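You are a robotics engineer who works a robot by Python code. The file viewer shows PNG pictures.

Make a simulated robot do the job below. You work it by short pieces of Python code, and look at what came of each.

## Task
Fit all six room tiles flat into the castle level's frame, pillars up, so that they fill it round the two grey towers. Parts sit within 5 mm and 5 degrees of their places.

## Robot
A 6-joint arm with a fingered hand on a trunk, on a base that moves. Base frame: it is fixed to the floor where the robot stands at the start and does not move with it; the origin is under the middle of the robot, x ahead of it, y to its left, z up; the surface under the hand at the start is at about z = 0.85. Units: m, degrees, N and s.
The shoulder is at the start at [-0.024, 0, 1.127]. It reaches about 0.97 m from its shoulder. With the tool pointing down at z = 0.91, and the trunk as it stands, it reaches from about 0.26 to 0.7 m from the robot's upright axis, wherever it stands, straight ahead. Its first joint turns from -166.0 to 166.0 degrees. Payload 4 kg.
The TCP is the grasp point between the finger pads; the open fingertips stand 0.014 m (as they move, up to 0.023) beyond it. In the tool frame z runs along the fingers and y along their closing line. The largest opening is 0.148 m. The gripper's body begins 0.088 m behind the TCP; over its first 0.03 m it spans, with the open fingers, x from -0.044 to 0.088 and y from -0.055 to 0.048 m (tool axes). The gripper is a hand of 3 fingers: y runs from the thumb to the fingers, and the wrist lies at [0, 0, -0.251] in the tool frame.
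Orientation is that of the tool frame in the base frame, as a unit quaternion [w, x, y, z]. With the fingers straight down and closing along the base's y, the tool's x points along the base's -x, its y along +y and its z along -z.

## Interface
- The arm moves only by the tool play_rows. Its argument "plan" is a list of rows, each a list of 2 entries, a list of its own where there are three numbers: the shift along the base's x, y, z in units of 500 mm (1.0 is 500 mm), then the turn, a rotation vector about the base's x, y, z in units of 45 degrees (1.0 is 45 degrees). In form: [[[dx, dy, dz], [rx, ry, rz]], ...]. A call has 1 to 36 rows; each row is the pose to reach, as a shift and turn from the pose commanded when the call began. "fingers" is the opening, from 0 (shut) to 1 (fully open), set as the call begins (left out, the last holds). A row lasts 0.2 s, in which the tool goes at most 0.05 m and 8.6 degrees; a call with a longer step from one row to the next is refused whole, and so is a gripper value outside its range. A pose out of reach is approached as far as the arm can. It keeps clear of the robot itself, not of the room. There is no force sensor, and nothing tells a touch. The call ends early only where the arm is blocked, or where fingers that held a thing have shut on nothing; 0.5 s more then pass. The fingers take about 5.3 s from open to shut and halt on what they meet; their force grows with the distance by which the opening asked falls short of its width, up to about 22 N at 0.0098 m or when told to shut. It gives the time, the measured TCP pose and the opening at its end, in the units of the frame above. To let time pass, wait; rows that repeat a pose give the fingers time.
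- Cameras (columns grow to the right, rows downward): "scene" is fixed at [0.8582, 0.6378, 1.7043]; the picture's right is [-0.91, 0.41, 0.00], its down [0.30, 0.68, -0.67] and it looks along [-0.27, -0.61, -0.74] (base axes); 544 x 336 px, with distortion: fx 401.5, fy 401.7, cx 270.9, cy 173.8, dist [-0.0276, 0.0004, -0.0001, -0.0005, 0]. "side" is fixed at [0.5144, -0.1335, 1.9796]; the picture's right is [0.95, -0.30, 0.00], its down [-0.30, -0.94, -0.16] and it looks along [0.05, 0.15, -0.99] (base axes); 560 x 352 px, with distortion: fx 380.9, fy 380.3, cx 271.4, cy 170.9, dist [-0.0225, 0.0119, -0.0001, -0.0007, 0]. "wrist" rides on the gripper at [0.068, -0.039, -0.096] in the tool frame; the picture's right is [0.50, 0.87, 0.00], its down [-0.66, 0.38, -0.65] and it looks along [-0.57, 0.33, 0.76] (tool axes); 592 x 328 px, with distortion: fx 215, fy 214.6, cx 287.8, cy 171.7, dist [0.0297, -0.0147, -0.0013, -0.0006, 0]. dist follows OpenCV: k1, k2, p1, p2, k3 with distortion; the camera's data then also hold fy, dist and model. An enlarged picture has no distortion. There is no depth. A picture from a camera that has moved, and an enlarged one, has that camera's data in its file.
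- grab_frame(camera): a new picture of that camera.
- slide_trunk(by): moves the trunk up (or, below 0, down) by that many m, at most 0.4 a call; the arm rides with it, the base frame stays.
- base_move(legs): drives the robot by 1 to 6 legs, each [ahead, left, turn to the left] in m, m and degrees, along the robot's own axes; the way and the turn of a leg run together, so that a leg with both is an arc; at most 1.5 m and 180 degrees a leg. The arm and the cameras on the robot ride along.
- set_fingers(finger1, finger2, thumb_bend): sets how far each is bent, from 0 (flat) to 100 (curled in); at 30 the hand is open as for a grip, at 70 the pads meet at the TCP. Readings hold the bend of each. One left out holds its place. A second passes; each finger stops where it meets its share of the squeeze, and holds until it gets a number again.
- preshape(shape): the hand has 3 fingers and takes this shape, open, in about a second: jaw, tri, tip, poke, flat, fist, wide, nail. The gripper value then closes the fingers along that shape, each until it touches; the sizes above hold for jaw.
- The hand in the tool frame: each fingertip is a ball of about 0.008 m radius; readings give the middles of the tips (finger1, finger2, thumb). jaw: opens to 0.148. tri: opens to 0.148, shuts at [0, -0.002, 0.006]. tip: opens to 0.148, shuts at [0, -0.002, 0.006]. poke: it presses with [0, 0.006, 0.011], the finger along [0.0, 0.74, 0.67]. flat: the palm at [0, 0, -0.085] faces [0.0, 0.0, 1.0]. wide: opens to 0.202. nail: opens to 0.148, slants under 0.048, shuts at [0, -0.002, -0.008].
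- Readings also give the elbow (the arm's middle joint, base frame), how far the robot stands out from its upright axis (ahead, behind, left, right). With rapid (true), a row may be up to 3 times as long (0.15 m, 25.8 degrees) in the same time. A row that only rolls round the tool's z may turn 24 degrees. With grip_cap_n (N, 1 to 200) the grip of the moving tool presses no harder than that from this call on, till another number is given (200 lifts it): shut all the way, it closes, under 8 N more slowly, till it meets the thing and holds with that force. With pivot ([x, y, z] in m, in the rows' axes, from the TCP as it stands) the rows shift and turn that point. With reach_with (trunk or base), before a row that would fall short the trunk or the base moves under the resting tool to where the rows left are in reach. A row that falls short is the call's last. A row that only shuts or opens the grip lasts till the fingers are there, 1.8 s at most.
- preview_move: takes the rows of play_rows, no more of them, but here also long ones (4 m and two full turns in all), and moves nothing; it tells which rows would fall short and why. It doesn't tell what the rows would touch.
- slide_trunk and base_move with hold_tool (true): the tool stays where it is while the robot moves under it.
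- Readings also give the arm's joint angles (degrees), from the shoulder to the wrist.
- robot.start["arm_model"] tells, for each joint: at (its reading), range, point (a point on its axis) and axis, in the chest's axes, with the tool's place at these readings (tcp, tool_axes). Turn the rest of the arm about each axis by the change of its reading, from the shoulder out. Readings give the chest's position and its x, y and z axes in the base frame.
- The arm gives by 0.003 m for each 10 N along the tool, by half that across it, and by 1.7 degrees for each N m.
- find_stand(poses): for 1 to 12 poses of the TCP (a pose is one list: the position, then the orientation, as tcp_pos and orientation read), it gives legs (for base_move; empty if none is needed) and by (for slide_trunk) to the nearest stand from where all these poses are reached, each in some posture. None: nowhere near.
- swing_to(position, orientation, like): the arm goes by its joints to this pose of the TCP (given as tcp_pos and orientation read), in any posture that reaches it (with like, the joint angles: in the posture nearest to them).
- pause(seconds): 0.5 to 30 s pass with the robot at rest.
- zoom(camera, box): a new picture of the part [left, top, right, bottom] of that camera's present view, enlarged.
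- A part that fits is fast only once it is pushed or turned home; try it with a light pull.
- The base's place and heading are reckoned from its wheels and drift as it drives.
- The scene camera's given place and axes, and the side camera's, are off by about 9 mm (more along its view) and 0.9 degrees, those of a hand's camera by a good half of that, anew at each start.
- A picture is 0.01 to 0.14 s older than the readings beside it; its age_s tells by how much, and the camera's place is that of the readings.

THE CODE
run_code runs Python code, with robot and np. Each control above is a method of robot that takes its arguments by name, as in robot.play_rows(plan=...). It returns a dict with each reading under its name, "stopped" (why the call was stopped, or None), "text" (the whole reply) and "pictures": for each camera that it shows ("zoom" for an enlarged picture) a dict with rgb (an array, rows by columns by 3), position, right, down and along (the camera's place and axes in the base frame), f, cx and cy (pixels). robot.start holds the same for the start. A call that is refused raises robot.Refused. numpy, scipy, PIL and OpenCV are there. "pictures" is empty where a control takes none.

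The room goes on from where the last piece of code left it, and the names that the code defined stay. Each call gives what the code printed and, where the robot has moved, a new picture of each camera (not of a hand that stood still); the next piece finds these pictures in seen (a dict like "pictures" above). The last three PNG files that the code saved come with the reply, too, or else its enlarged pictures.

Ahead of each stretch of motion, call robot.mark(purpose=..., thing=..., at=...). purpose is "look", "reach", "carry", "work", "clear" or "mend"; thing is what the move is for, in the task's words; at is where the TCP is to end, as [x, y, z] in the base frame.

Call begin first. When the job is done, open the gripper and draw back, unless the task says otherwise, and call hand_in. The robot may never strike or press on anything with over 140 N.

Request:
begin()

```text
The code runs in /workdir/runs/start0.
time: 0.0
tcp_pos: [0.3347, -0.0818, 1.1057]
orientation: [0.0, 0.0, 1.0, -0.001]
grip_width: 0.1476
shape: jaw
bend: [30.0, 30.0, 30.0]
fingertips: [[0.071, 0.0408, 0.006], [-0.0712, 0.0404, 0.006], [0.0, -0.0817, 0.0057]]
joint angles: [14.1, -5.1, 0.0, 118.6, 2.1, 59.2, -105.1]
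elbow: [0.0269, 0.0006, 1.4973]
trunk travel left (down, up): [-0.277, 0.04]
robot x, y, heading: [0.0007, 0.0001, -0.0]
stands out: [0.418, 0.277, 0.354, 0.26]
chest position: [-0.054, 0.0006, 1.1316]
chest axes: [[0.9915, 0.0, -0.1304], [0.0, 1.0, 0.0], [0.1304, 0.0, 0.9915]]
at 0 s; pictures: scene, wrist, side
```

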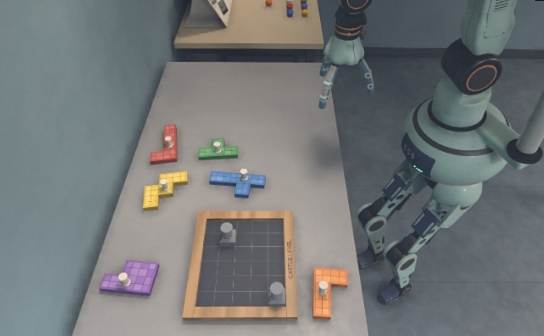

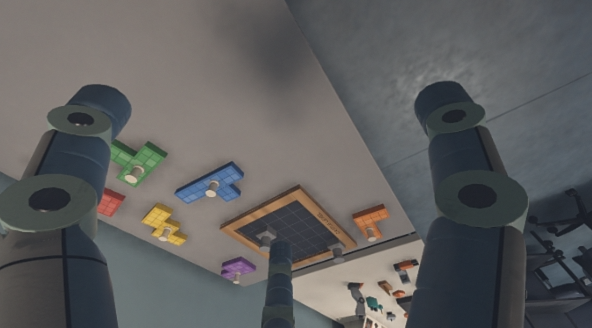

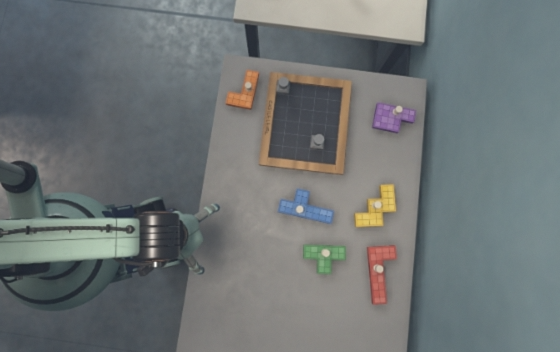

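```python
from PIL import Image
import os
print(robot.start.keys())
print(robot.start['arm_model'])
for k,v in robot.start['pictures'].items():
    print(k,{a:(b if a!='rgb' else b.shape) for a,b in v.items()})
z1=robot.zoom(camera='side',box=[215,55,435,315])
print(z1['text'])
z2=robot.zoom(camera='scene',box=[85,110,365,330])
print(z2['text'])
for z in (z1,z2):
    print({a:(b if a!='rgb' else b.shape) for a,b in z['pictures']['zoom'].items()})
```

```text
dict_keys(['stopped', 'text', 'time', 'tcp_pos', 'orientation', 'grip_width', 'shape', 'bend', 'fingertips', 'joint angles', 'elbow', 'trunk travel left (down, up)', 'robot x, y, heading', 'stands out', 'chest position', 'chest axes', 'pictures', 'arm_model'])
{'at': [14.13, -5.05, 0.0, 118.62, 2.12, 59.17, -105.1], 'range': [[-164.0, 164.0], [-84.0, 118.0], [0.0, 0.0], [2.0, 147.0], [-164.0, 164.0], [-115.0, 115.0], [-172.0, 172.0]], 'point': [[0.03, 0.0, -0.1675], [0.03, 0.0, 0.0], [0.0204, 0.0024, 0.1119], [0.0348, -0.0012, 0.3763], [0.1478, -0.0296, 0.3669], [0.3567, -0.0822, 0.273], [0.3658, -0.0822, 0.2036]], 'axis': [[0.0, 0.0, -1.0], [0.2441, 0.9697, 0.0], [0.0, 0.0, 0.0], [0.2441, 0.9697, 0.0], [0.8889, -0.2237, -0.3998], [0.2583, 0.9655, 0.0339], [0.1305, -0.0001, -0.9914]], 'slides': [False, False, False, False, False, False, False], 'tcp': [0.3894, -0.0823, 0.0244], 'tool_axes': [[-0.9914, -0.0001, -0.1305], [-0.0001, 1.0, -0.0001], [0.1305, -0.0001, -0.9914]]}
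scene {'position': array([0.8582, 0.6378, 1.7043]), 'right': array([-0.9138,  0.4061,  0.    ]), 'down': array([ 0.3005,  0.6762, -0.6726]), 'along': array([-0.2731, -0.6147, -0.74  ]), 'f': 401.5, 'cx': 270.9, 'cy': 173.8, 'fy': 401.7, 'dist': array([-0.0276,  0.0004, -0.0001, -0.0005,  0.    ]), 'model': 'radial', 'age_s': 0.043, 'rgb': (336, 544, 3)}
wrist {'position': array([ 0.268 , -0.122 ,  1.2018]), 'right': array([-0.5009,  0.8655, -0.    ]), 'down': array([0.6551, 0.3791, 0.6535]), 'along': array([ 0.5655,  0.3273, -0.757 ]), 'f': 215.0, 'cx': 287.8, 'cy': 171.7, 'fy': 214.6, 'dist': array([ 0.0297, -0.0147, -0.0013, -0.0006,  0.    ]), 'model': 'radial', 'age_s': 0.05, 'rgb': (328, 592, 3)}
side {'position': array([ 0.5144, -0.1335,  1.9796]), 'right': array([ 0.954, -0.3  ,  0.   ]), 'down': array([-0.2963, -0.9423, -0.1557]), 'along': array([ 0.0467,  0.1486, -0.9878]), 'f': 380.9, 'cx': 271.4, 'cy': 170.9, 'fy': 380.3, 'dist': array([-0.0225,  0.0119, -0.0001, -0.0007,  0.    ]), 'model': 'radial', 'age_s': 0.037, 'rgb': (352, 560, 3)}
1.34 times; it has an f, cx and cy of its own
1.50 times; it has an f, cx and cy of its own
{'position': array([ 0.5144, -0.1335,  1.9796]), 'right': array([ 0.954, -0.3  ,  0.   ]), 'down': array([-0.2963, -0.9423, -0.1557]), 'along': array([ 0.0467,  0.1486, -0.9878]), 'f': 508.7, 'cx': 207.6, 'cy': 155.8, 'age_s': 0.037, 'rgb': (350, 560, 3)}
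{'position': array([0.8582, 0.6378, 1.7043]), 'right': array([-0.9138,  0.4061,  0.    ]), 'down': array([ 0.3005,  0.6762, -0.6726]), 'along': array([-0.2731, -0.6147, -0.74  ]), 'f': 602.4, 'cx': 341.7, 'cy': 96.1, 'age_s': 0.043, 'rgb': (333, 544, 3)}
at 0 s; pictures: 002_zoom.png, 003_zoom.png
```

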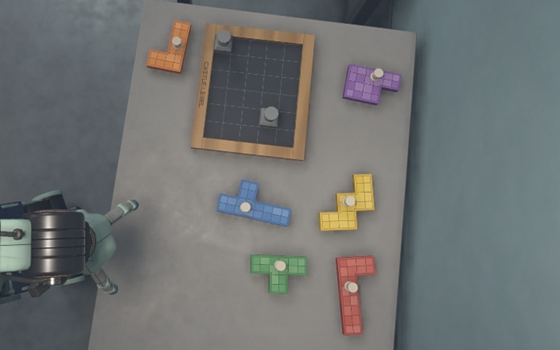

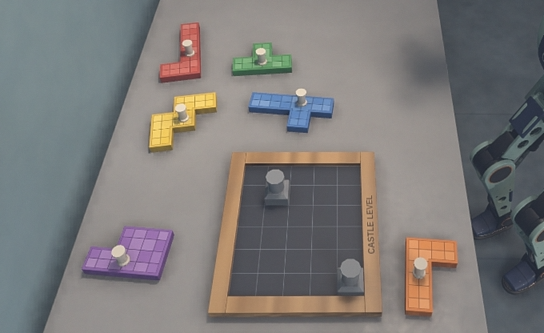

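```python
import cv2
Z={}
def zoom(cam,cx,cy,w):
    W,H={'side':(560,352),'scene':(544,336),'wrist':(592,328)}[cam]
    h=w*H/W
    l=min(max(cx-w/2,0),W-w); t=min(max(cy-h/2,0),H-h)
    r=robot.zoom(camera=cam,box=[int(round(l)),int(round(t)),int(round(l+w)),int(round(t+h))])
    return r['pictures']['zoom']
side_c={'orange':(243,90),'purple':(394,117),'blue':(306,206),'yellow':(376,206),'green':(324,258),'red':(381,275)}
scene_c={'orange':(330,293),'purple':(129,278),'blue':(238,183),'yellow':(165,190),'green':(218,149),'red':(164,144)}
for k in side_c:
    Z['side',k]=zoom('side',*side_c[k],110)
    Z['scene',k]=zoom('scene',*scene_c[k],100)
Z['side','frame']=zoom('side',306,122,180)
Z['scene','frame']=zoom('scene',241,265,190)
def mont(keys,cols):
    ims=[Z[k]['rgb'] for k in keys]
    h=max(i.shape[0] for i in ims); w=max(i.shape[1] for i in ims)
    rows=(len(ims)+cols-1)//cols
    M=np.zeros((rows*h,cols*w,3),np.uint8)
    for n,i in enumerate(ims):
        M[(n//cols)*h:(n//cols)*h+i.shape[0],(n%cols)*w:(n%cols)*w+i.shape[1]]=i
    return M
Image.fromarray(mont([('side',k) for k in side_c],2)).save('m_side.png')
Image.fromarray(mont([('scene',k) for k in side_c],2)).save('m_scene.png')
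Image.fromarray(cv2.resize(mont([('side','frame'),('scene','frame')],1),None,fx=2,fy=2,interpolation=cv2.INTER_CUBIC)).save('m_frame.png')
for k,v in Z.items(): print(k,v['f'],v['cx'],v['cy'],v['rgb'].shape)
```

```text
('side', 'orange') 1893.2 421.2 578.4 (350, 560, 3)
('scene', 'orange') 2125.9 -42.9 -467.5 (333, 544, 3)
('side', 'purple') 1886.4 -330.3 443.6 (350, 560, 3)
('scene', 'purple') 2117.4 1025.2 -386.7 (333, 544, 3)
('side', 'blue') 1897.6 107.0 -0.5 (350, 560, 3)
('scene', 'blue') 2155.1 448.8 116.8 (333, 544, 3)
('side', 'yellow') 1890.9 -241.6 -0.5 (350, 560, 3)
('scene', 'yellow') 2146.3 839.7 79.5 (333, 544, 3)
('side', 'green') 1886.4 18.2 -258.5 (350, 560, 3)
('scene', 'green') 2152.2 555.9 299.4 (333, 544, 3)
('side', 'red') 1879.7 -264.1 -342.2 (350, 560, 3)
('scene', 'red') 2146.3 845.2 326.3 (333, 544, 3)
('side', 'frame') 1163.0 173.5 325.1 (350, 560, 3)
('scene', 'frame') 1123.8 356.1 -90.3 (333, 544, 3)
at 0 s; pictures: m_side.png, m_scene.png, m_frame.png
```

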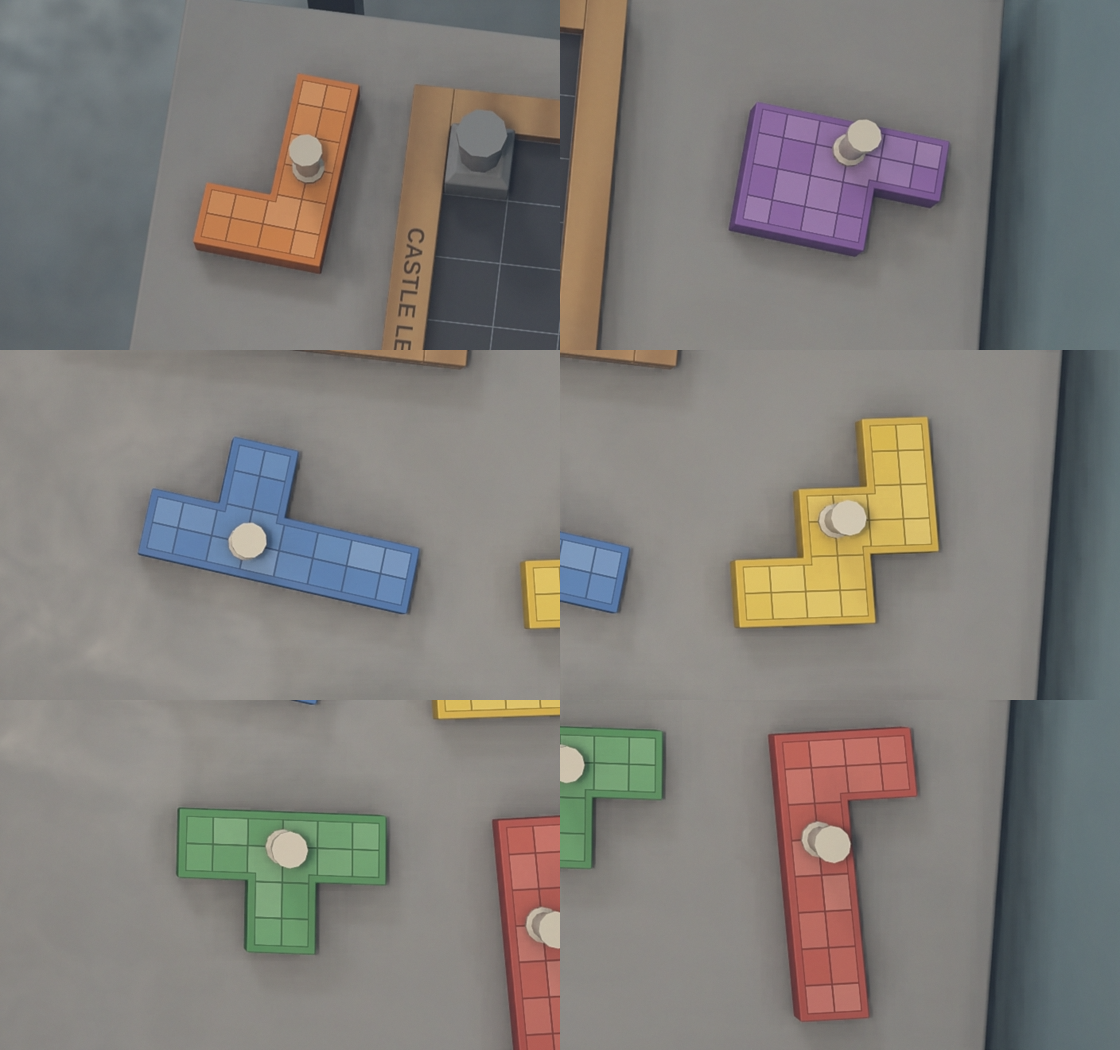

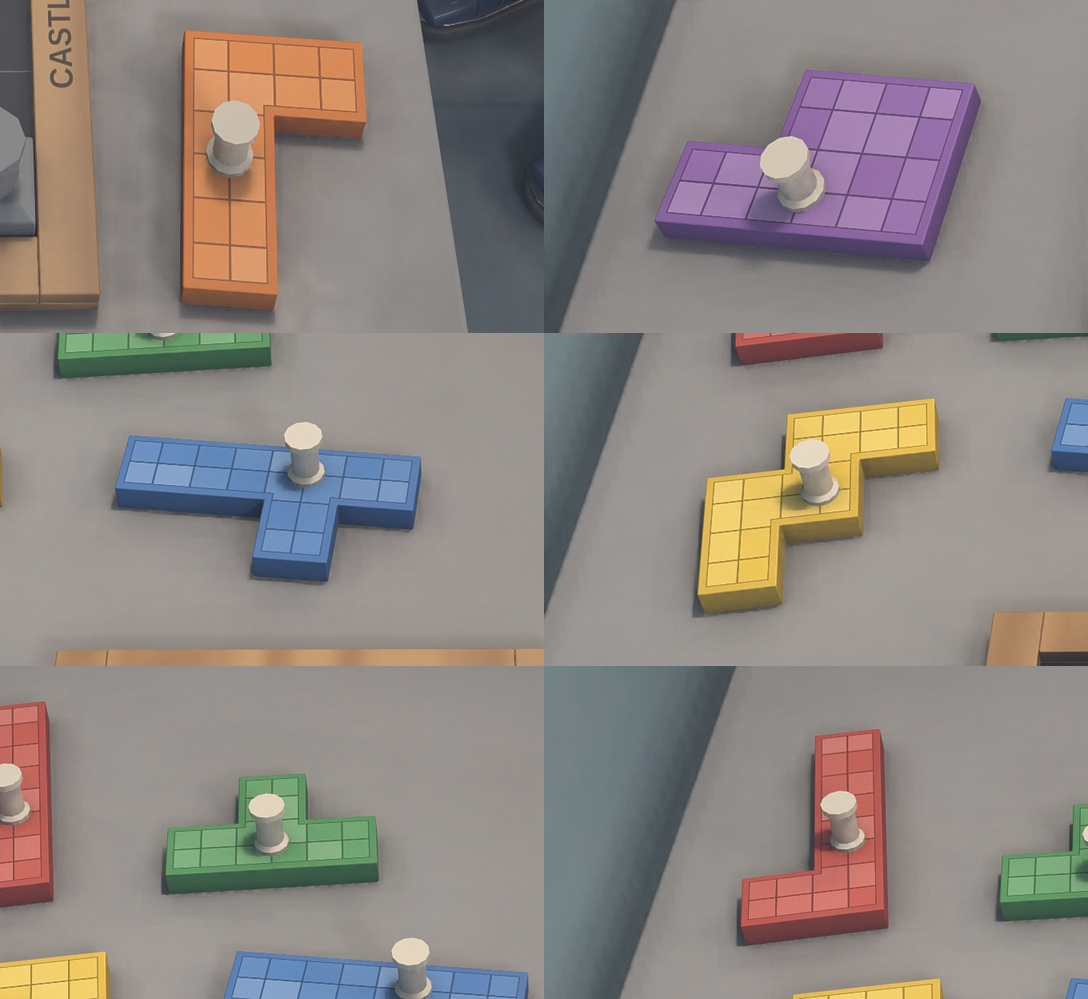

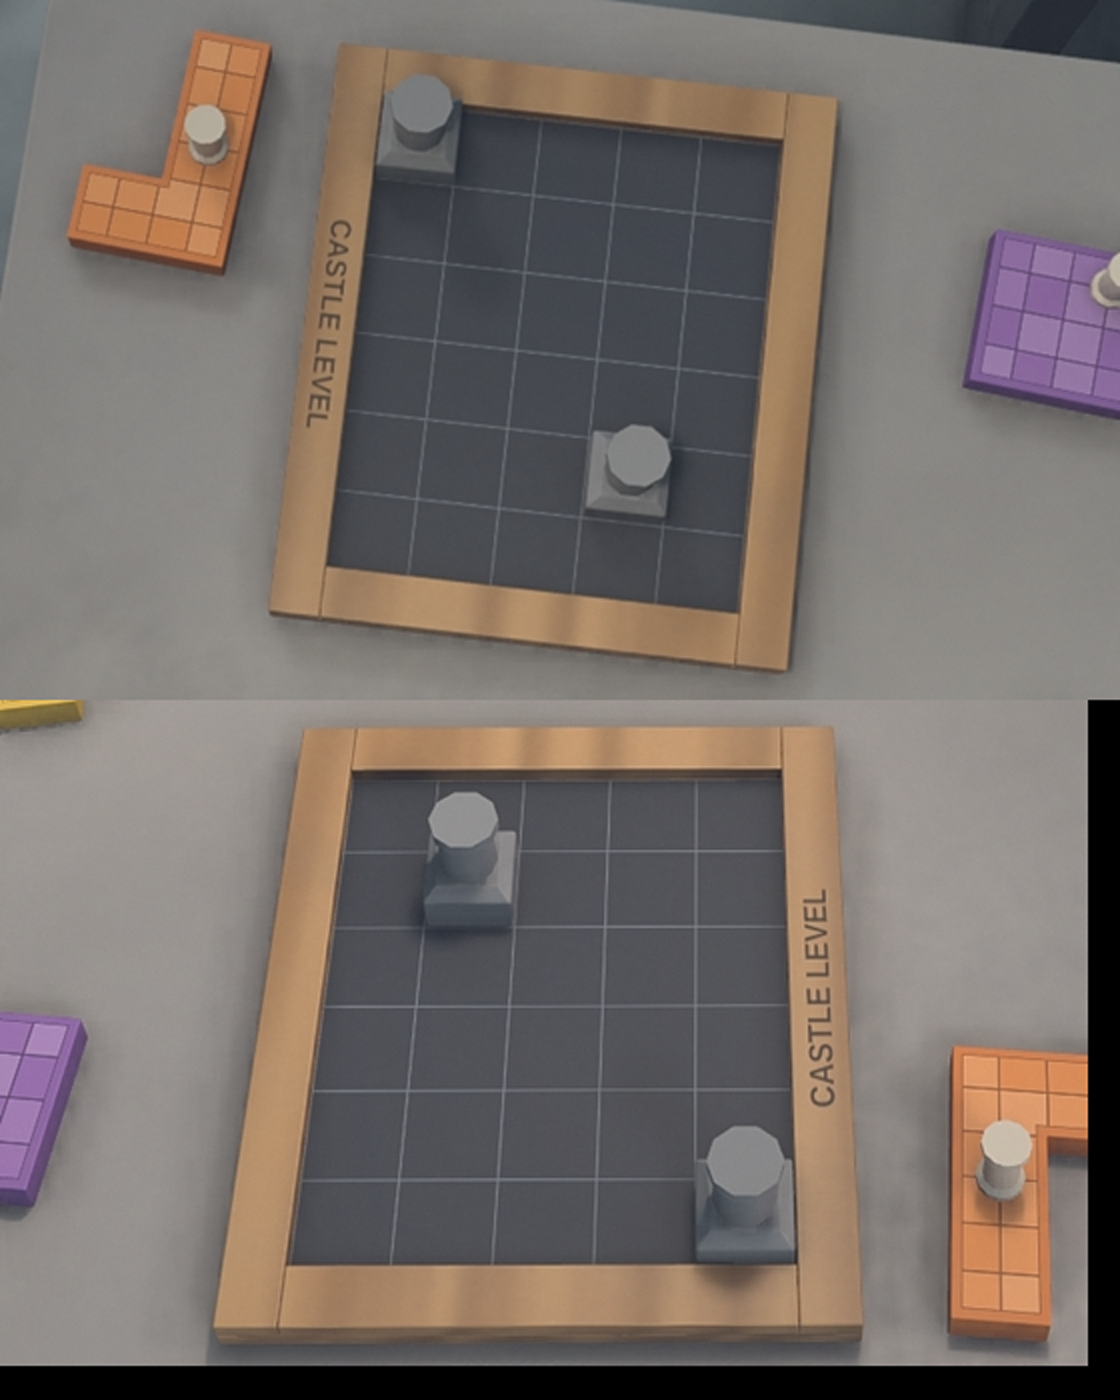

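```python
SH={'orange':[(0,1),(0,0),(0,-1),(-1,-1)],
'purple':[(0,0),(1,0),(-1,0),(-1,-1),(0,-1)],
'blue':[(0,0),(-1,0),(1,0),(2,0),(0,1)],
'yellow':[(0,0),(1,0),(1,1),(0,-1),(-1,-1)],
'green':[(0,0),(-1,0),(1,0),(0,-1)],
'red':[(0,0),(0,1),(1,1),(0,-1),(0,-2)]}
def rotc(c,k):
    x,y=c
    for _ in range(k%4): x,y=-y,x
    return (x,y)
free={(i,j) for i in range(5) for j in range(6)}-{(0,5),(3,1)}
sols=[]
def rec(free,left,cur):
    if not left: sols.append(dict(cur)); return
    t=min(free)
    for n in left:
        for k in range(4):
            cs=[rotc(c,k) for c in SH[n]]
            m=min(cs); o=(t[0]-m[0],t[1]-m[1])
            S={(c[0]+o[0],c[1]+o[1]) for c in cs}
            if S<=free:
                cur[n]=(o,k); rec(free-S,[l for l in left if l!=n],cur); del cur[n]
rec(free,list(SH),{})
for s in sols:
    print(s)
    G=[['#']*5 for _ in range(6)]
    for n,(o,k) in s.items():
        for c in SH[n]:
            x,y=rotc(c,k); G[y+o[1]][x+o[0]]=n[0].upper() if c==(0,0) else n[0]
    print('\n'.join(' '.join(r) for r in G[::-1]))
Z['side','hand0']=zoom('side',195,240,150)
Z['scene','hand0']=zoom('scene',345,70,150)
Z['wrist','a0']=zoom('wrist',290,235,200)
Z['wrist','b0']=zoom('wrist',165,195,200)
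Image.fromarray(mont([('side','hand0'),('scene','hand0'),('wrist','a0'),('wrist','b0')],2)).save('m.png')
```

```text
{'yellow': ((1, 1), 2), 'orange': ((0, 3), 2), 'blue': ((2, 0), 0), 'purple': ((2, 3), 2), 'red': ((3, 5), 3), 'green': ((4, 2), 3)}
# r r R r
o o p p r
O p P p g
o y y g G
y Y b # g
y b B b b
at 0 s; pictures: m.png
```

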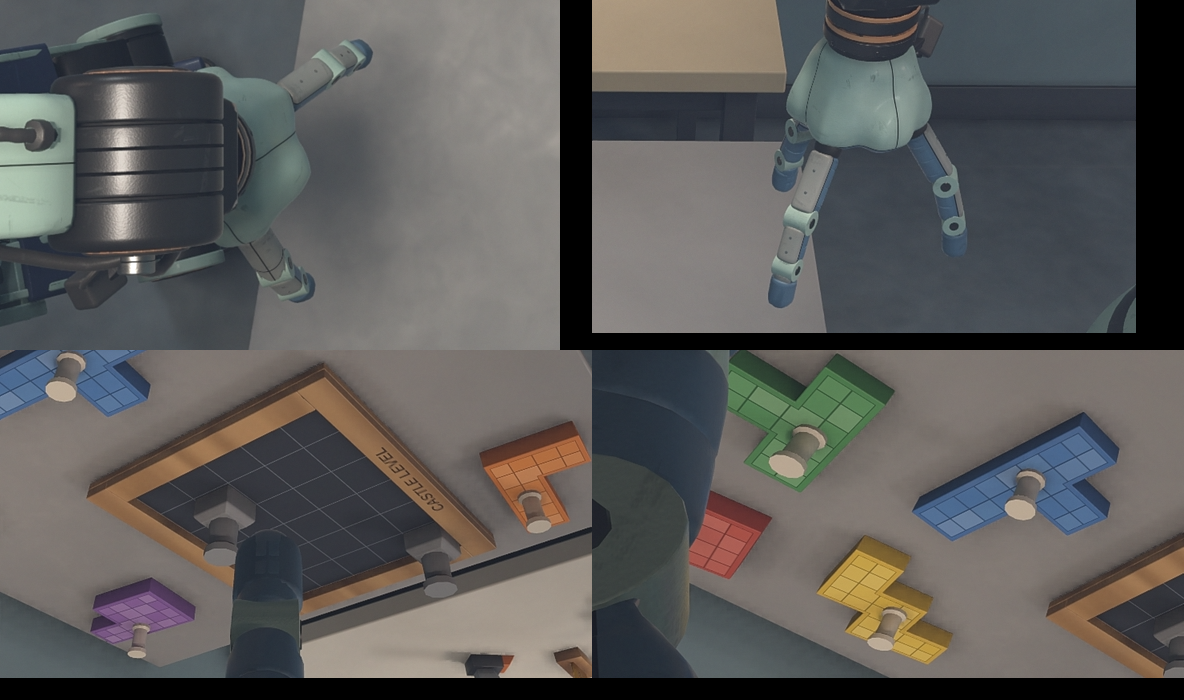

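```python
from scipy.spatial.transform import Rotation as Rot
from scipy.optimize import least_squares
def qR(q): return Rot.from_quat([q[1],q[2],q[3],q[0]]).as_matrix()
def Rq(R):
    x,y,z,w=Rot.from_matrix(R).as_quat(); return [w,x,y,z]
def orth(M):
    U,_,Vt=np.linalg.svd(M); return U@Vt
def camR(p): return orth(np.array([p['right'],p['down'],p['along']]).T)
R0=qR(robot.start['orientation']); p0=np.array(robot.start['tcp_pos'])
w=robot.start['pictures']['wrist']
print(R0.T@(w['position']-p0), R0.T@camR(w))
def campose(pic,cam,P):
    R=camR(pic); t=np.array(pic['position'],float)
    d=P['cam_'+cam]
    return R@Rot.from_rotvec(d[3:]).as_matrix(), t+R@d[:3]
def proj(pic,cam,P,X):
    R,t=campose(pic,cam,P)
    Y=(np.atleast_2d(X)-t)@R
    x=Y[:,0]/Y[:,2]; y=Y[:,1]/Y[:,2]
    if 'dist' in pic:
        k1,k2,p1,p2,k3=pic['dist']; r2=x*x+y*y; s=1+k1*r2+k2*r2*r2+k3*r2**3
        x,y=x*s+2*p1*x*y+p2*(r2+2*x*x), y*s+p1*(r2+2*y*y)+2*p2*x*y
    return np.c_[pic['f']*x+pic['cx'],pic.get('fy',pic['f'])*y+pic['cy']]
def ray(pic,cam,P,uv):
    R,t=campose(pic,cam,P); uv=np.atleast_2d(np.array(uv,float))
    if 'dist' in pic:
        K=np.array([[pic['f'],0,pic['cx']],[0,pic['fy'],pic['cy']],[0,0,1]])
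        xy=cv2.undistortPoints(uv[:,None,:],K,np.array(pic['dist'],float))[:,0]
    else: xy=np.c_[(uv[:,0]-pic['cx'])/pic['f'],(uv[:,1]-pic['cy'])/pic['f']]
    return t,np.c_[xy,np.ones(len(xy))]@R.T
def back(pic,cam,P,uv,z):
    t,d=ray(pic,cam,P,uv); return t+d*((z-t[2])/d[:,2])[:,None]
OUT={'orange':[(-.5,1.5),(.5,1.5),(.5,-1.5),(-1.5,-1.5),(-1.5,-.5),(-.5,-.5)],
'purple':[(-1.5,.5),(1.5,.5),(1.5,-.5),(.5,-.5),(.5,-1.5),(-1.5,-1.5)],
'blue':[(-1.5,.5),(-.5,.5),(-.5,1.5),(.5,1.5),(.5,.5),(2.5,.5),(2.5,-.5),(-1.5,-.5)],
'yellow':[(-.5,.5),(.5,.5),(.5,1.5),(1.5,1.5),(1.5,-.5),(.5,-.5),(.5,-1.5),(-1.5,-1.5),(-1.5,-.5),(-.5,-.5)],
'green':[(-1.5,.5),(1.5,.5),(1.5,-.5),(.5,-.5),(.5,-1.5),(-.5,-1.5),(-.5,-.5),(-1.5,-.5)],
'red':[(-.5,1.5),(1.5,1.5),(1.5,.5),(.5,.5),(.5,-2.5),(-.5,-2.5)]}
INW={}
for n,o in OUT.items():
    o=np.array(o); e=np.roll(o,-1,0)-o; e/=np.linalg.norm(e,axis=1)[:,None]
    nn=np.c_[e[:,1],-e[:,0]]
    INW[n]=nn+np.roll(nn,1,0)
def outline(n,c,g): return np.array(OUT[n])*c+INW[n]*g
def place(pose,xy,z):
    c,s=np.cos(pose[2]),np.sin(pose[2]); xy=np.atleast_2d(xy)
    return np.c_[pose[0]+c*xy[:,0]-s*xy[:,1],pose[1]+s*xy[:,0]+c*xy[:,1],np.zeros(len(xy))+z]
N=None
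pts_side={'orange':([(299,75),(359,85),(321,262),(194,242),(207,183),(272,193)],(0,0),(306,151)),
'purple':([(757,102),(950,141),(939,201),(875,188),(864,250),(735,225)],(560,0),(864,135)),
'blue':([(153,489),(219,503),(234,437),(299,451),(285,517),(420,547),(406,612),(139,553)],(0,350),(248,540)),
'yellow':([(799,489),(867,486),(862,419),(928,417),(939,550),(871,553),(876,622),(739,627),(735,560),(803,557)],(560,350),(849,518)),
'green':([(180,808),(387,816),(387,884),(316,882),(316,954),(247,951),(248,879),(179,876)],(0,700),(290,850)),
'red':([(774,734),(912,727),(919,795),(849,799),(871,1018),(800,1021)],(560,700),(833,844))}
pts_scene={'orange':([(276,293),(182,287),(185,31),(362,42),(366,122),(274,117)],(0,0),(235,122)),
'purple':([(927,245),(655,220),(688,142),N,(807,70),(976,84)],(544,0),(785,157)),
'blue':([(415,513),(338,508),(328,565),(252,559),(264,501),(115,490),(129,435),(421,457)],(0,333),(303,436)),
'yellow':([(860,517),(781,525),(777,587),(698,595),(707,478),(785,470),(787,414),(935,399),(937,453),(860,460)],(544,333),(810,454)),
'green':([(378,865),(165,877),(168,828),(238,824),(239,777),(306,774),(307,820),(376,816)],(0,666),(266,807)),
'red':([(886,910),(741,928),(742,879),(815,870),(815,736),(880,729)],(544,666),(838,804))}
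g_side={(1,1):(418,499),(2,1):(499,508),(2,2):(508,428),(1,2):(427,419),(1,3):(436,341),(2,3):(516,350),(3,3):(597,359),(4,3):(678,368),(1,4):(444,263),(2,4):(524,272),(3,4):(605,281),(4,4):(685,290),(2,5):(533,196),(3,5):(612,204),(4,5):(692,213)}
g_scene={(1,1):(696,850),(2,1):(608,850),(1,2):(696,927),(2,2):(606,927),(1,3):(696,1006),(2,3):(603,1006),(3,3):(509,1006),(4,3):(416,1007),(1,4):(695,1090),(2,4):(599,1090),(3,4):(503,1091),(4,4):(408,1091),(2,5):(596,1179),(3,5):(498,1180),(4,5):(399,1180)}
# wrist zoom b0 (offset 592,350), a0 (offset 0,350)
pts_w={'blue':([(1116,456),N,(1108,518),(1080,534),N,(951,541),(913,511),(1083,420)],(592,350),(1020,508))}
P={'cam_side':np.zeros(6),'cam_scene':np.zeros(6),'cam_wrist':np.zeros(6),'c':np.array([.04]),'g':np.array([.001]),'zt':np.array([.862]),'zp':np.array([.89]),'zf':np.array([.855])}
for n in OUT:
    X=back(Z['side',n],'side',P,np.array(pts_side[n][2])-pts_side[n][1],.89)[0]
    P[n]=np.array([X[0],X[1],-.4])
X=back(Z['side','frame'],'side',P,np.array([326,567])/2,.855)[0]; P['frame']=np.array([X[0],X[1],-.4])
def pack(P,keys): return np.concatenate([P[k] for k in keys])
def unpack(P,keys,x):
    Q=dict(P); i=0
    for k in keys: Q[k]=x[i:i+len(P[k])].copy(); i+=len(P[k])
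    return Q
def prior(Q):
    r=[]
    for c,s in (('side',1),('scene',1),('wrist',.55)):
        d=Q['cam_'+c]; r+=list(d[:3]/(np.array([.005,.005,.008])*s))+list(d[3:]/(np.radians(.55)*s))
    return np.array(r)
tips0=p0+np.array(robot.start['fingertips'])@R0.T
def res0(Q):
    r=[]
    for cam,D in (('side',pts_side),('scene',pts_scene)):
        for n,(uv,off,pt) in D.items():
            U=proj(Z[cam,n],cam,Q,place(Q[n],outline(n,Q['c'][0],Q['g'][0]),Q['zt'][0]))
            for a,b in zip(U,uv):
                if b is not None: r+=list(a-(np.array(b)-off))
            r+=list(proj(Z[cam,n],cam,Q,place(Q[n],[0,0],Q['zp'][0]))[0]-(np.array(pt)-off))
    for cam,D,off in (('side',g_side,(0,0)),('scene',g_scene,(0,700))):
        U=proj(Z[cam,'frame'],cam,Q,place(Q['frame'],np.array(list(D))*Q['c'][0],Q['zf'][0]))
        r+=list((U-((np.array(list(D.values()))-off)/2-.25)).ravel()*2)
    for key,n,uv in (('b0','blue',(1020-592,508-350)),('b0','green',(787-592,464-350)),('b0','yellow',(880-592,643-350)),('a0','purple',(136,654-350)),('a0','orange',(539,526-350))):
        r+=list(proj(Z['wrist',key],'wrist',Q,place(Q[n],[0,0],Q['zp'][0]))[0]-uv)
    U=proj(Z['scene','hand0'],'scene',Q,tips0)
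    r+=list((U-np.array([(955-592,245),(781-592,296),(784-592,181)])).ravel()/2)
    U=proj(Z['side','hand0'],'side',Q,tips0[1:])
    r+=list((U-np.array([(360,52),(302,288)])).ravel()/2)
    return np.r_[r,prior(Q)]
keys=list(P)
s=least_squares(lambda x:res0(unpack(P,keys,x)),pack(P,keys),x_scale='jac')
P=unpack(P,keys,s.x)
np.set_printoptions(precision=4,suppress=True,linewidth=170)
print(np.sqrt(np.mean(s.fun**2)))
for k in P: print(k,P[k])
print(s.fun[-38:])
```

```text
[ 0.0667     -0.04039212 -0.09601941] [[ 0.50089832 -0.65515966 -0.56556759]
 [ 0.86550437  0.37784334  0.32884129]
 [-0.0017476  -0.65421727  0.75630464]]
0.8243808381599811
cam_side [-0.0013 -0.0023  0.0115 -0.0004 -0.0038 -0.0006]
cam_scene [ 0.0078 -0.0065 -0.0024  0.0143  0.0017  0.0045]
cam_wrist [ 0.0054 -0.0062  0.0066  0.0013  0.0003  0.0097]
c [0.0398]
g [0.0006]
zt [0.8689]
zp [0.8993]
zf [0.8632]
orange [ 0.5723  0.2983 -0.503 ]
purple [ 0.9716  0.0962 -0.5126]
blue [ 0.6046 -0.0944 -0.5217]
yellow [ 0.8176 -0.1484 -0.271 ]
green [ 0.6365 -0.2311 -0.341 ]
red [ 0.7631 -0.3159 -0.2475]
frame [ 0.5649  0.079  -0.4192]
[ 1.2382 -0.4321  0.1901 -0.3356 -0.645  -0.0431 -0.3573  0.6798 -0.3105 -0.1656 -0.5305  0.7646 -0.1968  0.1352  0.0216  0.4404 -1.1183  1.6005 -0.9799 -1.3103 -0.2682
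 -0.469   1.4344 -0.0374 -0.3985 -0.0668  1.5634 -1.3071 -0.306   1.4944  0.177   0.4728  1.9463 -2.2534  1.4896  0.2398  0.0584  1.8448]
at 0 s; pictures: none, as the robot has not moved
```

```python
Z['scene','tw1']=zoom('scene',228,236,88)
Z['scene','tw2']=zoom('scene',277,296,88)
Z['wrist','c0']=zoom('wrist',210,186,98)
Z['wrist','d0']=zoom('wrist',355,235,98)
def up(a,f): return cv2.resize(a,None,fx=f,fy=f,interpolation=cv2.INTER_CUBIC)
Image.fromarray(up(mont([('scene','tw1'),('scene','tw2'),('wrist','c0'),('wrist','d0')],2),1.5)).save('m.png')
Z['wrist','full0']=robot.start['pictures']['wrist']
im=up(Z['wrist','full0']['rgb'],2.5).copy()
for PP,col in ((P,(255,0,0)),({'cam_wrist':np.zeros(6)},(0,255,0))):
    U=proj(Z['wrist','full0'],'wrist',PP,tips0)
    for u,t in zip(U,tips0):
        R,tt=campose(Z['wrist','full0'],'wrist',PP)
        d=(t-tt); d/=np.linalg.norm(d); a=np.cross(d,[0,0,1]); a/=np.linalg.norm(a); b=np.cross(d,a)
        th=np.linspace(0,2*np.pi,40); C=t+.008*(np.outer(np.cos(th),a)+np.outer(np.sin(th),b))
        cv2.polylines(im,[((proj(Z['wrist','full0'],'wrist',PP,C)+.5)*2.5-.5).round().astype(np.int32)],True,col,1)
Image.fromarray(im).save('m2.png')
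```

```text
at 0 s; pictures: m.png, m2.png
```

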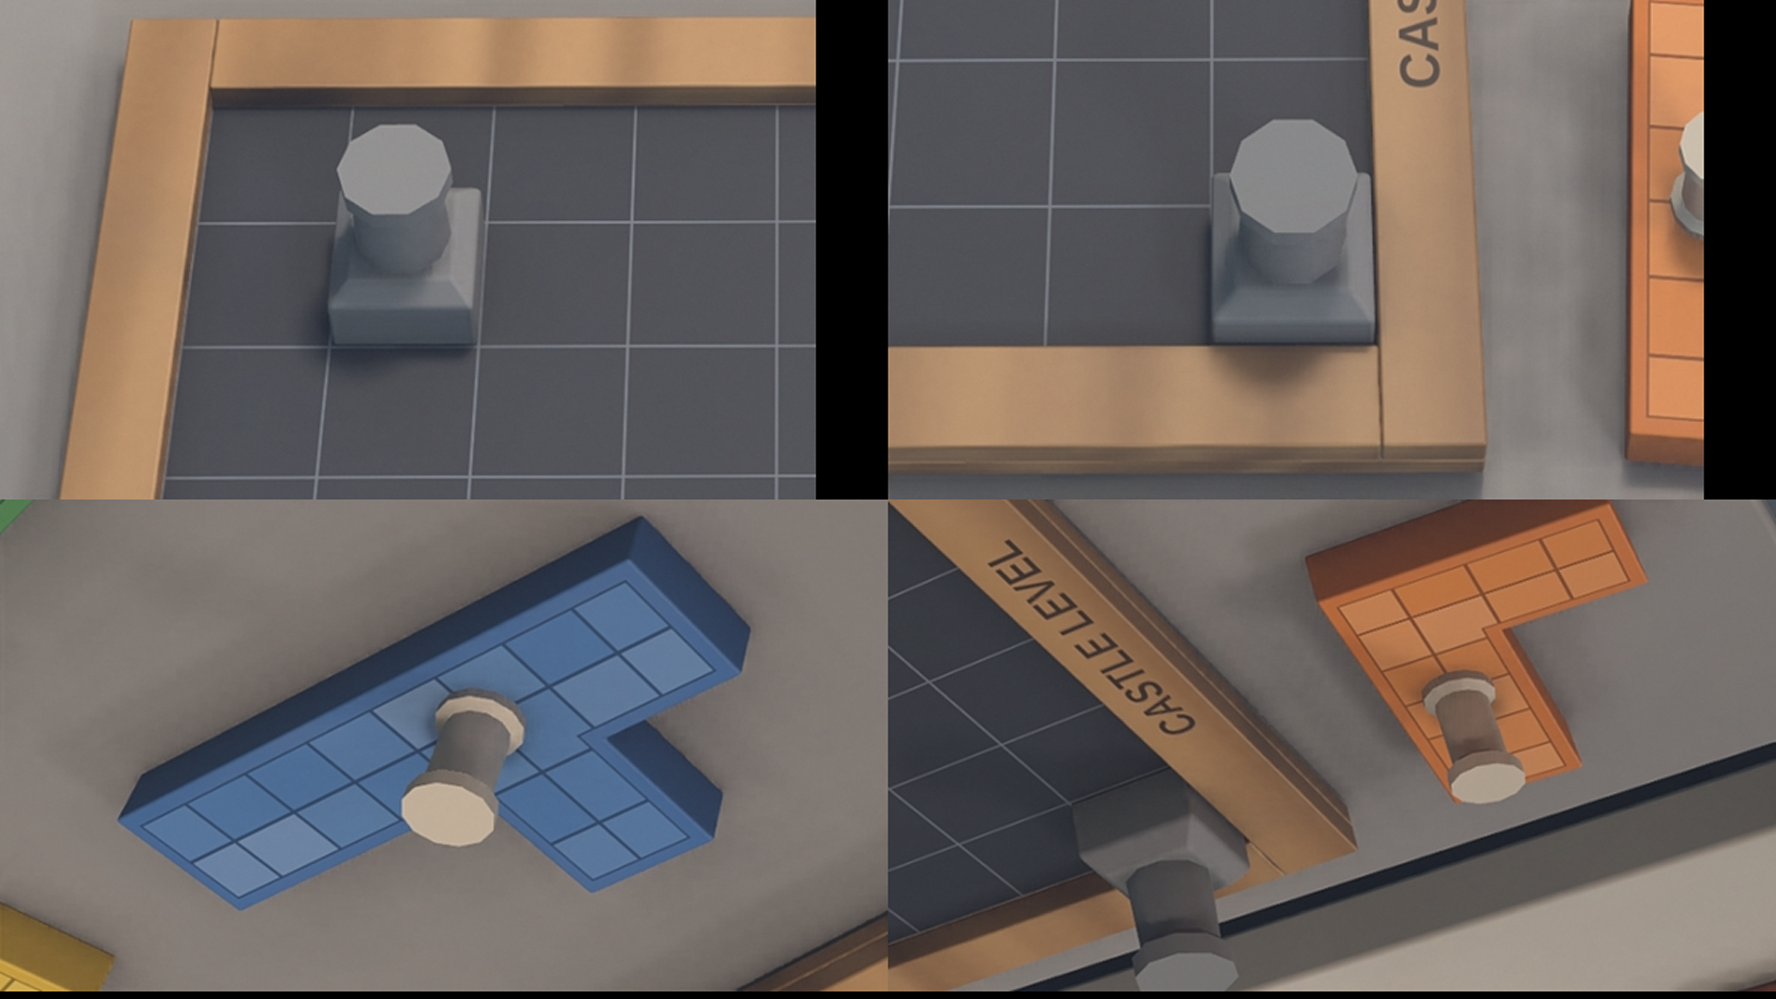

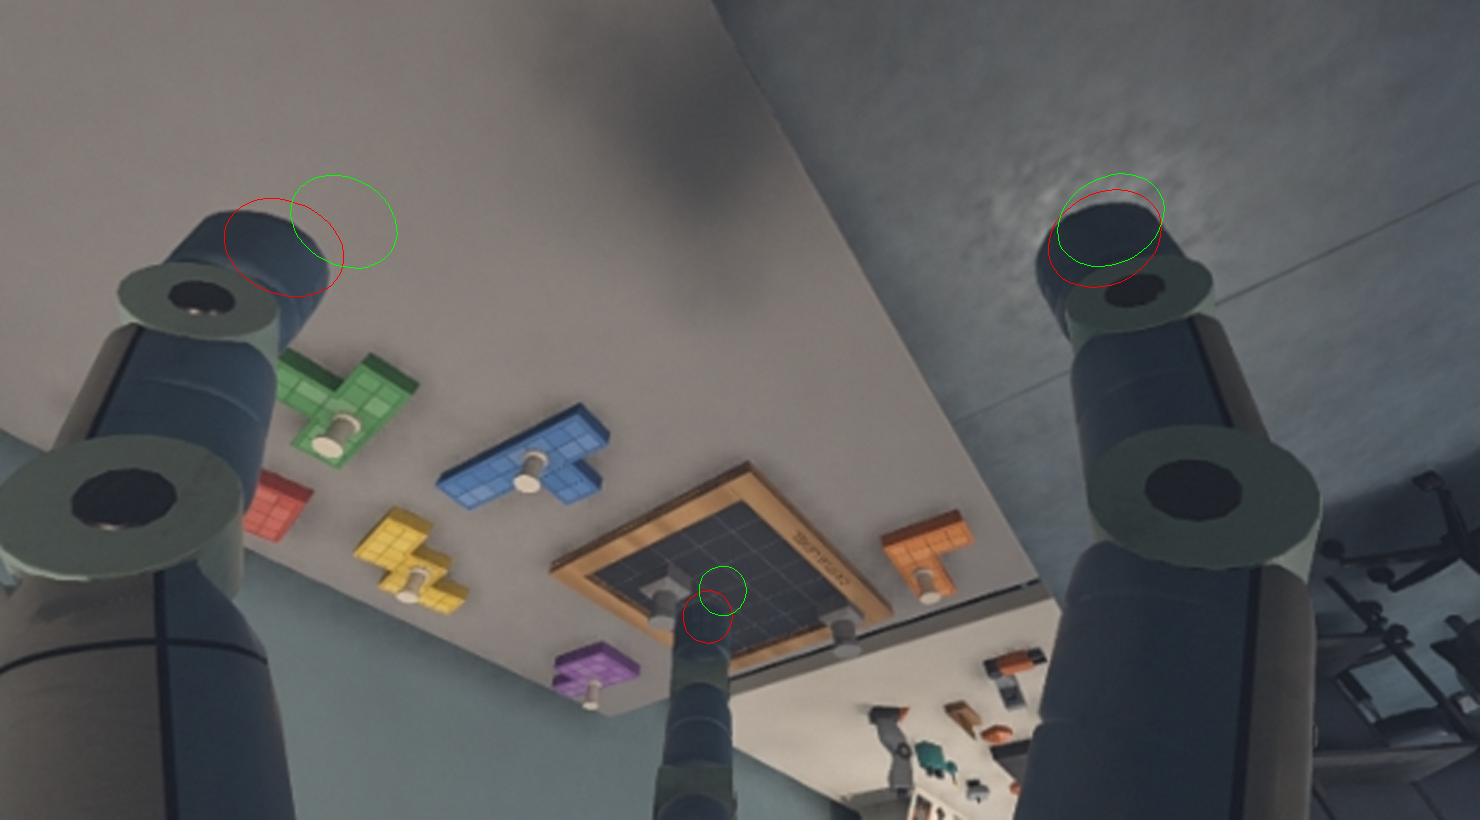

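```python
from scipy.ndimage import map_coordinates, gaussian_filter, gaussian_filter1d
def tile_segs(n):
    sub={(2*x+a,2*y+b) for x,y in SH[n] for a in(-1,0) for b in(-1,0)}
    S=[]
    for (i,j) in sub:
        if (i+1,j) in sub: S.append(((i+1)/2,(j+.5)/2,0,1))
        if (i,j+1) in sub: S.append(((i+.5)/2,(j+1)/2,1,0))
    return np.array([s for s in S if np.hypot(s[0],s[1])>.4])
SEG={n:tile_segs(n) for n in SH}
TW=[(0,5),(3,1)]
fs=[]
for i in range(5):
    for j in range(6):
        if (i,j) in TW: continue
        for f in (.3,.7):
            if i<4 and (i+1,j) not in TW: fs.append((i+1,j+f,0,1))
            if j<5 and (i,j+1) not in TW: fs.append((i+f,j+1,1,0))
SEG['frame']=np.array(fs)
def world(Q,key,xyz):
    # xyz: metres in the thing's own axes (z=0: tile top / frame floor)
    xyz=np.atleast_2d(np.array(xyz,float))
    if xyz.shape[1]==2: xyz=np.c_[xyz,np.zeros(len(xyz))]
    p=Q[key]
    if len(p)==3:
        z=Q['zf'][0] if key.startswith('frame') else Q['zt'][0]
        return place(p,xyz[:,:2],z+xyz[:,2])
    R=(Rot.from_rotvec([p[4],p[5],0])*Rot.from_rotvec([0,0,p[2]])).as_matrix()
    return xyz@R.T+np.array([p[0],p[1],p[3]])
def gray(pic):
    if 'g' not in pic: pic['g']=np.log(pic['rgb'].astype(float).mean(2)+5)
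    return pic['g']
def find_ridges(pic,pf,Q,key,rng_mm=2.0,thr=.03):
    n=key.split('_')[0]; S=SEG[n]; c=Q['c'][0]; G=gray(pic); H,W=G.shape
    sign=1 if n=='frame' else -1
    L=.0045
    A=pf(world(Q,key,S[:,:2]*c-S[:,2:]*L)); B=pf(world(Q,key,S[:,:2]*c+S[:,2:]*L)); C=pf(world(Q,key,S[:,:2]*c)); D=pf(world(Q,key,S[:,:2]*c+S[:,[3,2]]*.001))
    out=[]
    for k in range(len(S)):
        d=B[k]-A[k]; l=np.linalg.norm(d)
        if not np.isfinite(l) or l<2 or l>300: continue
        d/=l; nn=np.array([-d[1],d[0]]); ppm=abs((D[k]-C[k])@nn)
        if ppm<.45: continue
        sg=max(.8,.3*ppm); r=rng_mm*ppm+1; rr=r+3*sg
        s=np.arange(-rr,rr+.01,.25); t=np.linspace(-l/2,l/2,max(6,int(l)))
        U=C[k]+s[:,None,None]*nn+t[None,:,None]*d
        if U[...,0].min()<1 or U[...,1].min()<1 or U[...,0].max()>W-2 or U[...,1].max()>H-2: continue
        V=map_coordinates(G,[U[...,1],U[...,0]],order=1)
        pos=[];amp=[]
        for part in (V,V[:,:len(t)//2],V[:,len(t)//2:]):
            pr=gaussian_filter1d(part.mean(1),sg*4*.6,mode='nearest')*sign
            o=int(round(sg*4*2.2)); 
            resp=pr-np.maximum(np.roll(pr,o),np.roll(pr,-o)); resp[np.abs(s)>r]=-9
            i=resp.argmax(); a=resp[i]
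            lo=max(i-3,1); i=lo+pr[lo:min(i+4,len(pr)-1)].argmax()
            den=pr[i-1]-2*pr[i]+pr[i+1]
            pos.append(s[i]+(.25*np.clip(.5*(pr[i-1]-pr[i+1])/den,-1,1) if den<0 else 0)); amp.append(a)
        if min(amp)<thr or abs(pos[1]-pos[2])>max(1,.12*l): continue
        u=C[k]+pos[0]*nn
        if n!='frame':
            ok=True
            for sg_ in(-1,1):
                q=np.clip((u+sg_*nn*2.5*sg).round().astype(int),0,[W-1,H-1]); col=pic['rgb'][q[1],q[0]]
                h,sa,v=cv2.cvtColor(col[None,None],cv2.COLOR_RGB2HSV)[0,0].astype(int)
                dh=abs((h-HUE[n]+90)%180-90)
                if sa<45 or dh>14 or v<50: ok=False
            if not ok: continue
        out.append(np.r_[S[k],u])
    return np.array(out).reshape(-1,6)
HUE={'orange':11,'purple':141,'blue':106,'yellow':23,'green':60,'red':2}
def line_res(pf,Q,key,O):
    c=Q['c'][0]
    A=pf(world(Q,key,O[:,:2]*c-O[:,2:4]*.003)); B=pf(world(Q,key,O[:,:2]*c+O[:,2:4]*.003))
    d=B-A; d/=np.linalg.norm(d,axis=1)[:,None]; e=O[:,4:6]-(A+B)/2
    return d[:,0]*e[:,1]-d[:,1]*e[:,0]
Z['side','fa']=zoom('side',306,100,100);Z['side','fb']=zoom('side',304,145,100)
Z['scene','fa']=zoom('scene',243,240,100);Z['scene','fb']=zoom('scene',240,287,100)
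Z['wrist','e0']=zoom('wrist',290,222,110);Z['wrist','f0']=zoom('wrist',160,222,98);Z['wrist','g0']=zoom('wrist',140,165,98);Z['wrist','h0']=zoom('wrist',238,270,98)
vis=[((cam,n),n) for cam in('side','scene') for n in SH]+[((cam,v),'frame') for cam in('side','scene') for v in('fa','fb')]
vis+=[(('wrist','c0'),'blue'),(('wrist','d0'),'orange'),(('wrist','e0'),'frame'),(('wrist','f0'),'yellow'),(('wrist','g0'),'green'),(('wrist','h0'),'purple')]
for it in range(2):
    OB=[(k,n,find_ridges(Z[k],lambda X:proj(Z[k],k[0],P,X),P,n,2.5)) for k,n in vis]
    def res1(Q):
        r=[line_res(lambda X:proj(Z[k],k[0],Q,X),Q,n,O)/.3 for k,n,O in OB if len(O)]
        return np.concatenate(r+[res0(Q)])
    s=least_squares(lambda x:res1(unpack(P,keys,x)),pack(P,keys),x_scale='jac',loss='soft_l1',f_scale=2)
    P=unpack(P,keys,s.x)
for k,n,O in OB:
    r=line_res(lambda X:proj(Z[k],k[0],P,X),P,n,O) if len(O) else np.zeros(1)
    print(k,n,len(O),len(SEG[n]),np.sqrt(np.mean(r**2)).round(2),np.median(abs(r)).round(2))
for k in P: print(k,P[k])
sp=robot.start['pictures']['side']
E=back(sp,'side',P,[(226,57),(178,350),(427,78),(408,350)],.855); print(E)
sc=robot.start['pictures']['scene']
print(back(sc,'scene',P,[(167,62),(326,62),(368,335),(73,335)],.855))
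```

```text
('side', 'orange') orange 17 18 0.2 0.1
('side', 'purple') purple 26 26 0.18 0.11
('side', 'blue') blue 24 24 0.2 0.11
('side', 'yellow') yellow 24 24 0.18 0.17
('side', 'green') green 18 18 0.17 0.1
('side', 'red') red 24 24 0.17 0.1
('scene', 'orange') orange 17 18 0.22 0.19
('scene', 'purple') purple 24 26 0.18 0.14
('scene', 'blue') blue 24 24 0.25 0.16
('scene', 'yellow') yellow 22 24 0.23 0.18
('scene', 'green') green 15 18 0.2 0.12
('scene', 'red') red 21 24 0.18 0.11
('side', 'fa') frame 54 86 0.18 0.13
('side', 'fb') frame 51 86 0.19 0.14
('scene', 'fa') frame 48 86 0.18 0.13
('scene', 'fb') frame 50 86 0.23 0.2
('wrist', 'c0') blue 23 24 0.24 0.13
('wrist', 'd0') orange 14 18 0.17 0.15
('wrist', 'e0') frame 68 86 0.52 0.09
('wrist', 'f0') yellow 20 24 0.24 0.23
('wrist', 'g0') green 14 18 0.2 0.14
('wrist', 'h0') purple 25 26 0.19 0.12
cam_side [-0.0019 -0.0051  0.0116 -0.0033 -0.0034 -0.0023]
cam_scene [ 0.0087 -0.0062 -0.001   0.0147  0.0012  0.0037]
cam_wrist [ 0.0075 -0.0098  0.0065 -0.0032 -0.003   0.0101]
c [0.0399]
g [0.0007]
zt [0.8698]
zp [0.8986]
zf [0.8627]
orange [ 0.5713  0.2979 -0.5019]
purple [ 0.9712  0.0962 -0.5152]
blue [ 0.6042 -0.0949 -0.5232]
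yellow [ 0.8174 -0.1485 -0.268 ]
green [ 0.6362 -0.2314 -0.3372]
red [ 0.7628 -0.3161 -0.2456]
frame [ 0.5641  0.0785 -0.4188]
[[ 0.5345  0.4234  0.855 ]
 [ 0.1656 -0.3651  0.855 ]
 [ 1.1076  0.1731  0.855 ]
 [ 0.7748 -0.5551  0.855 ]]
[[ 0.6496 -0.8152  0.855 ]
 [ 0.076  -0.5552  0.855 ]
 [ 0.5263  0.4209  0.855 ]
 [ 1.1011  0.1643  0.855 ]]
at 0 s; pictures: 031_zoom.png, 032_zoom.png, 033_zoom.png
```

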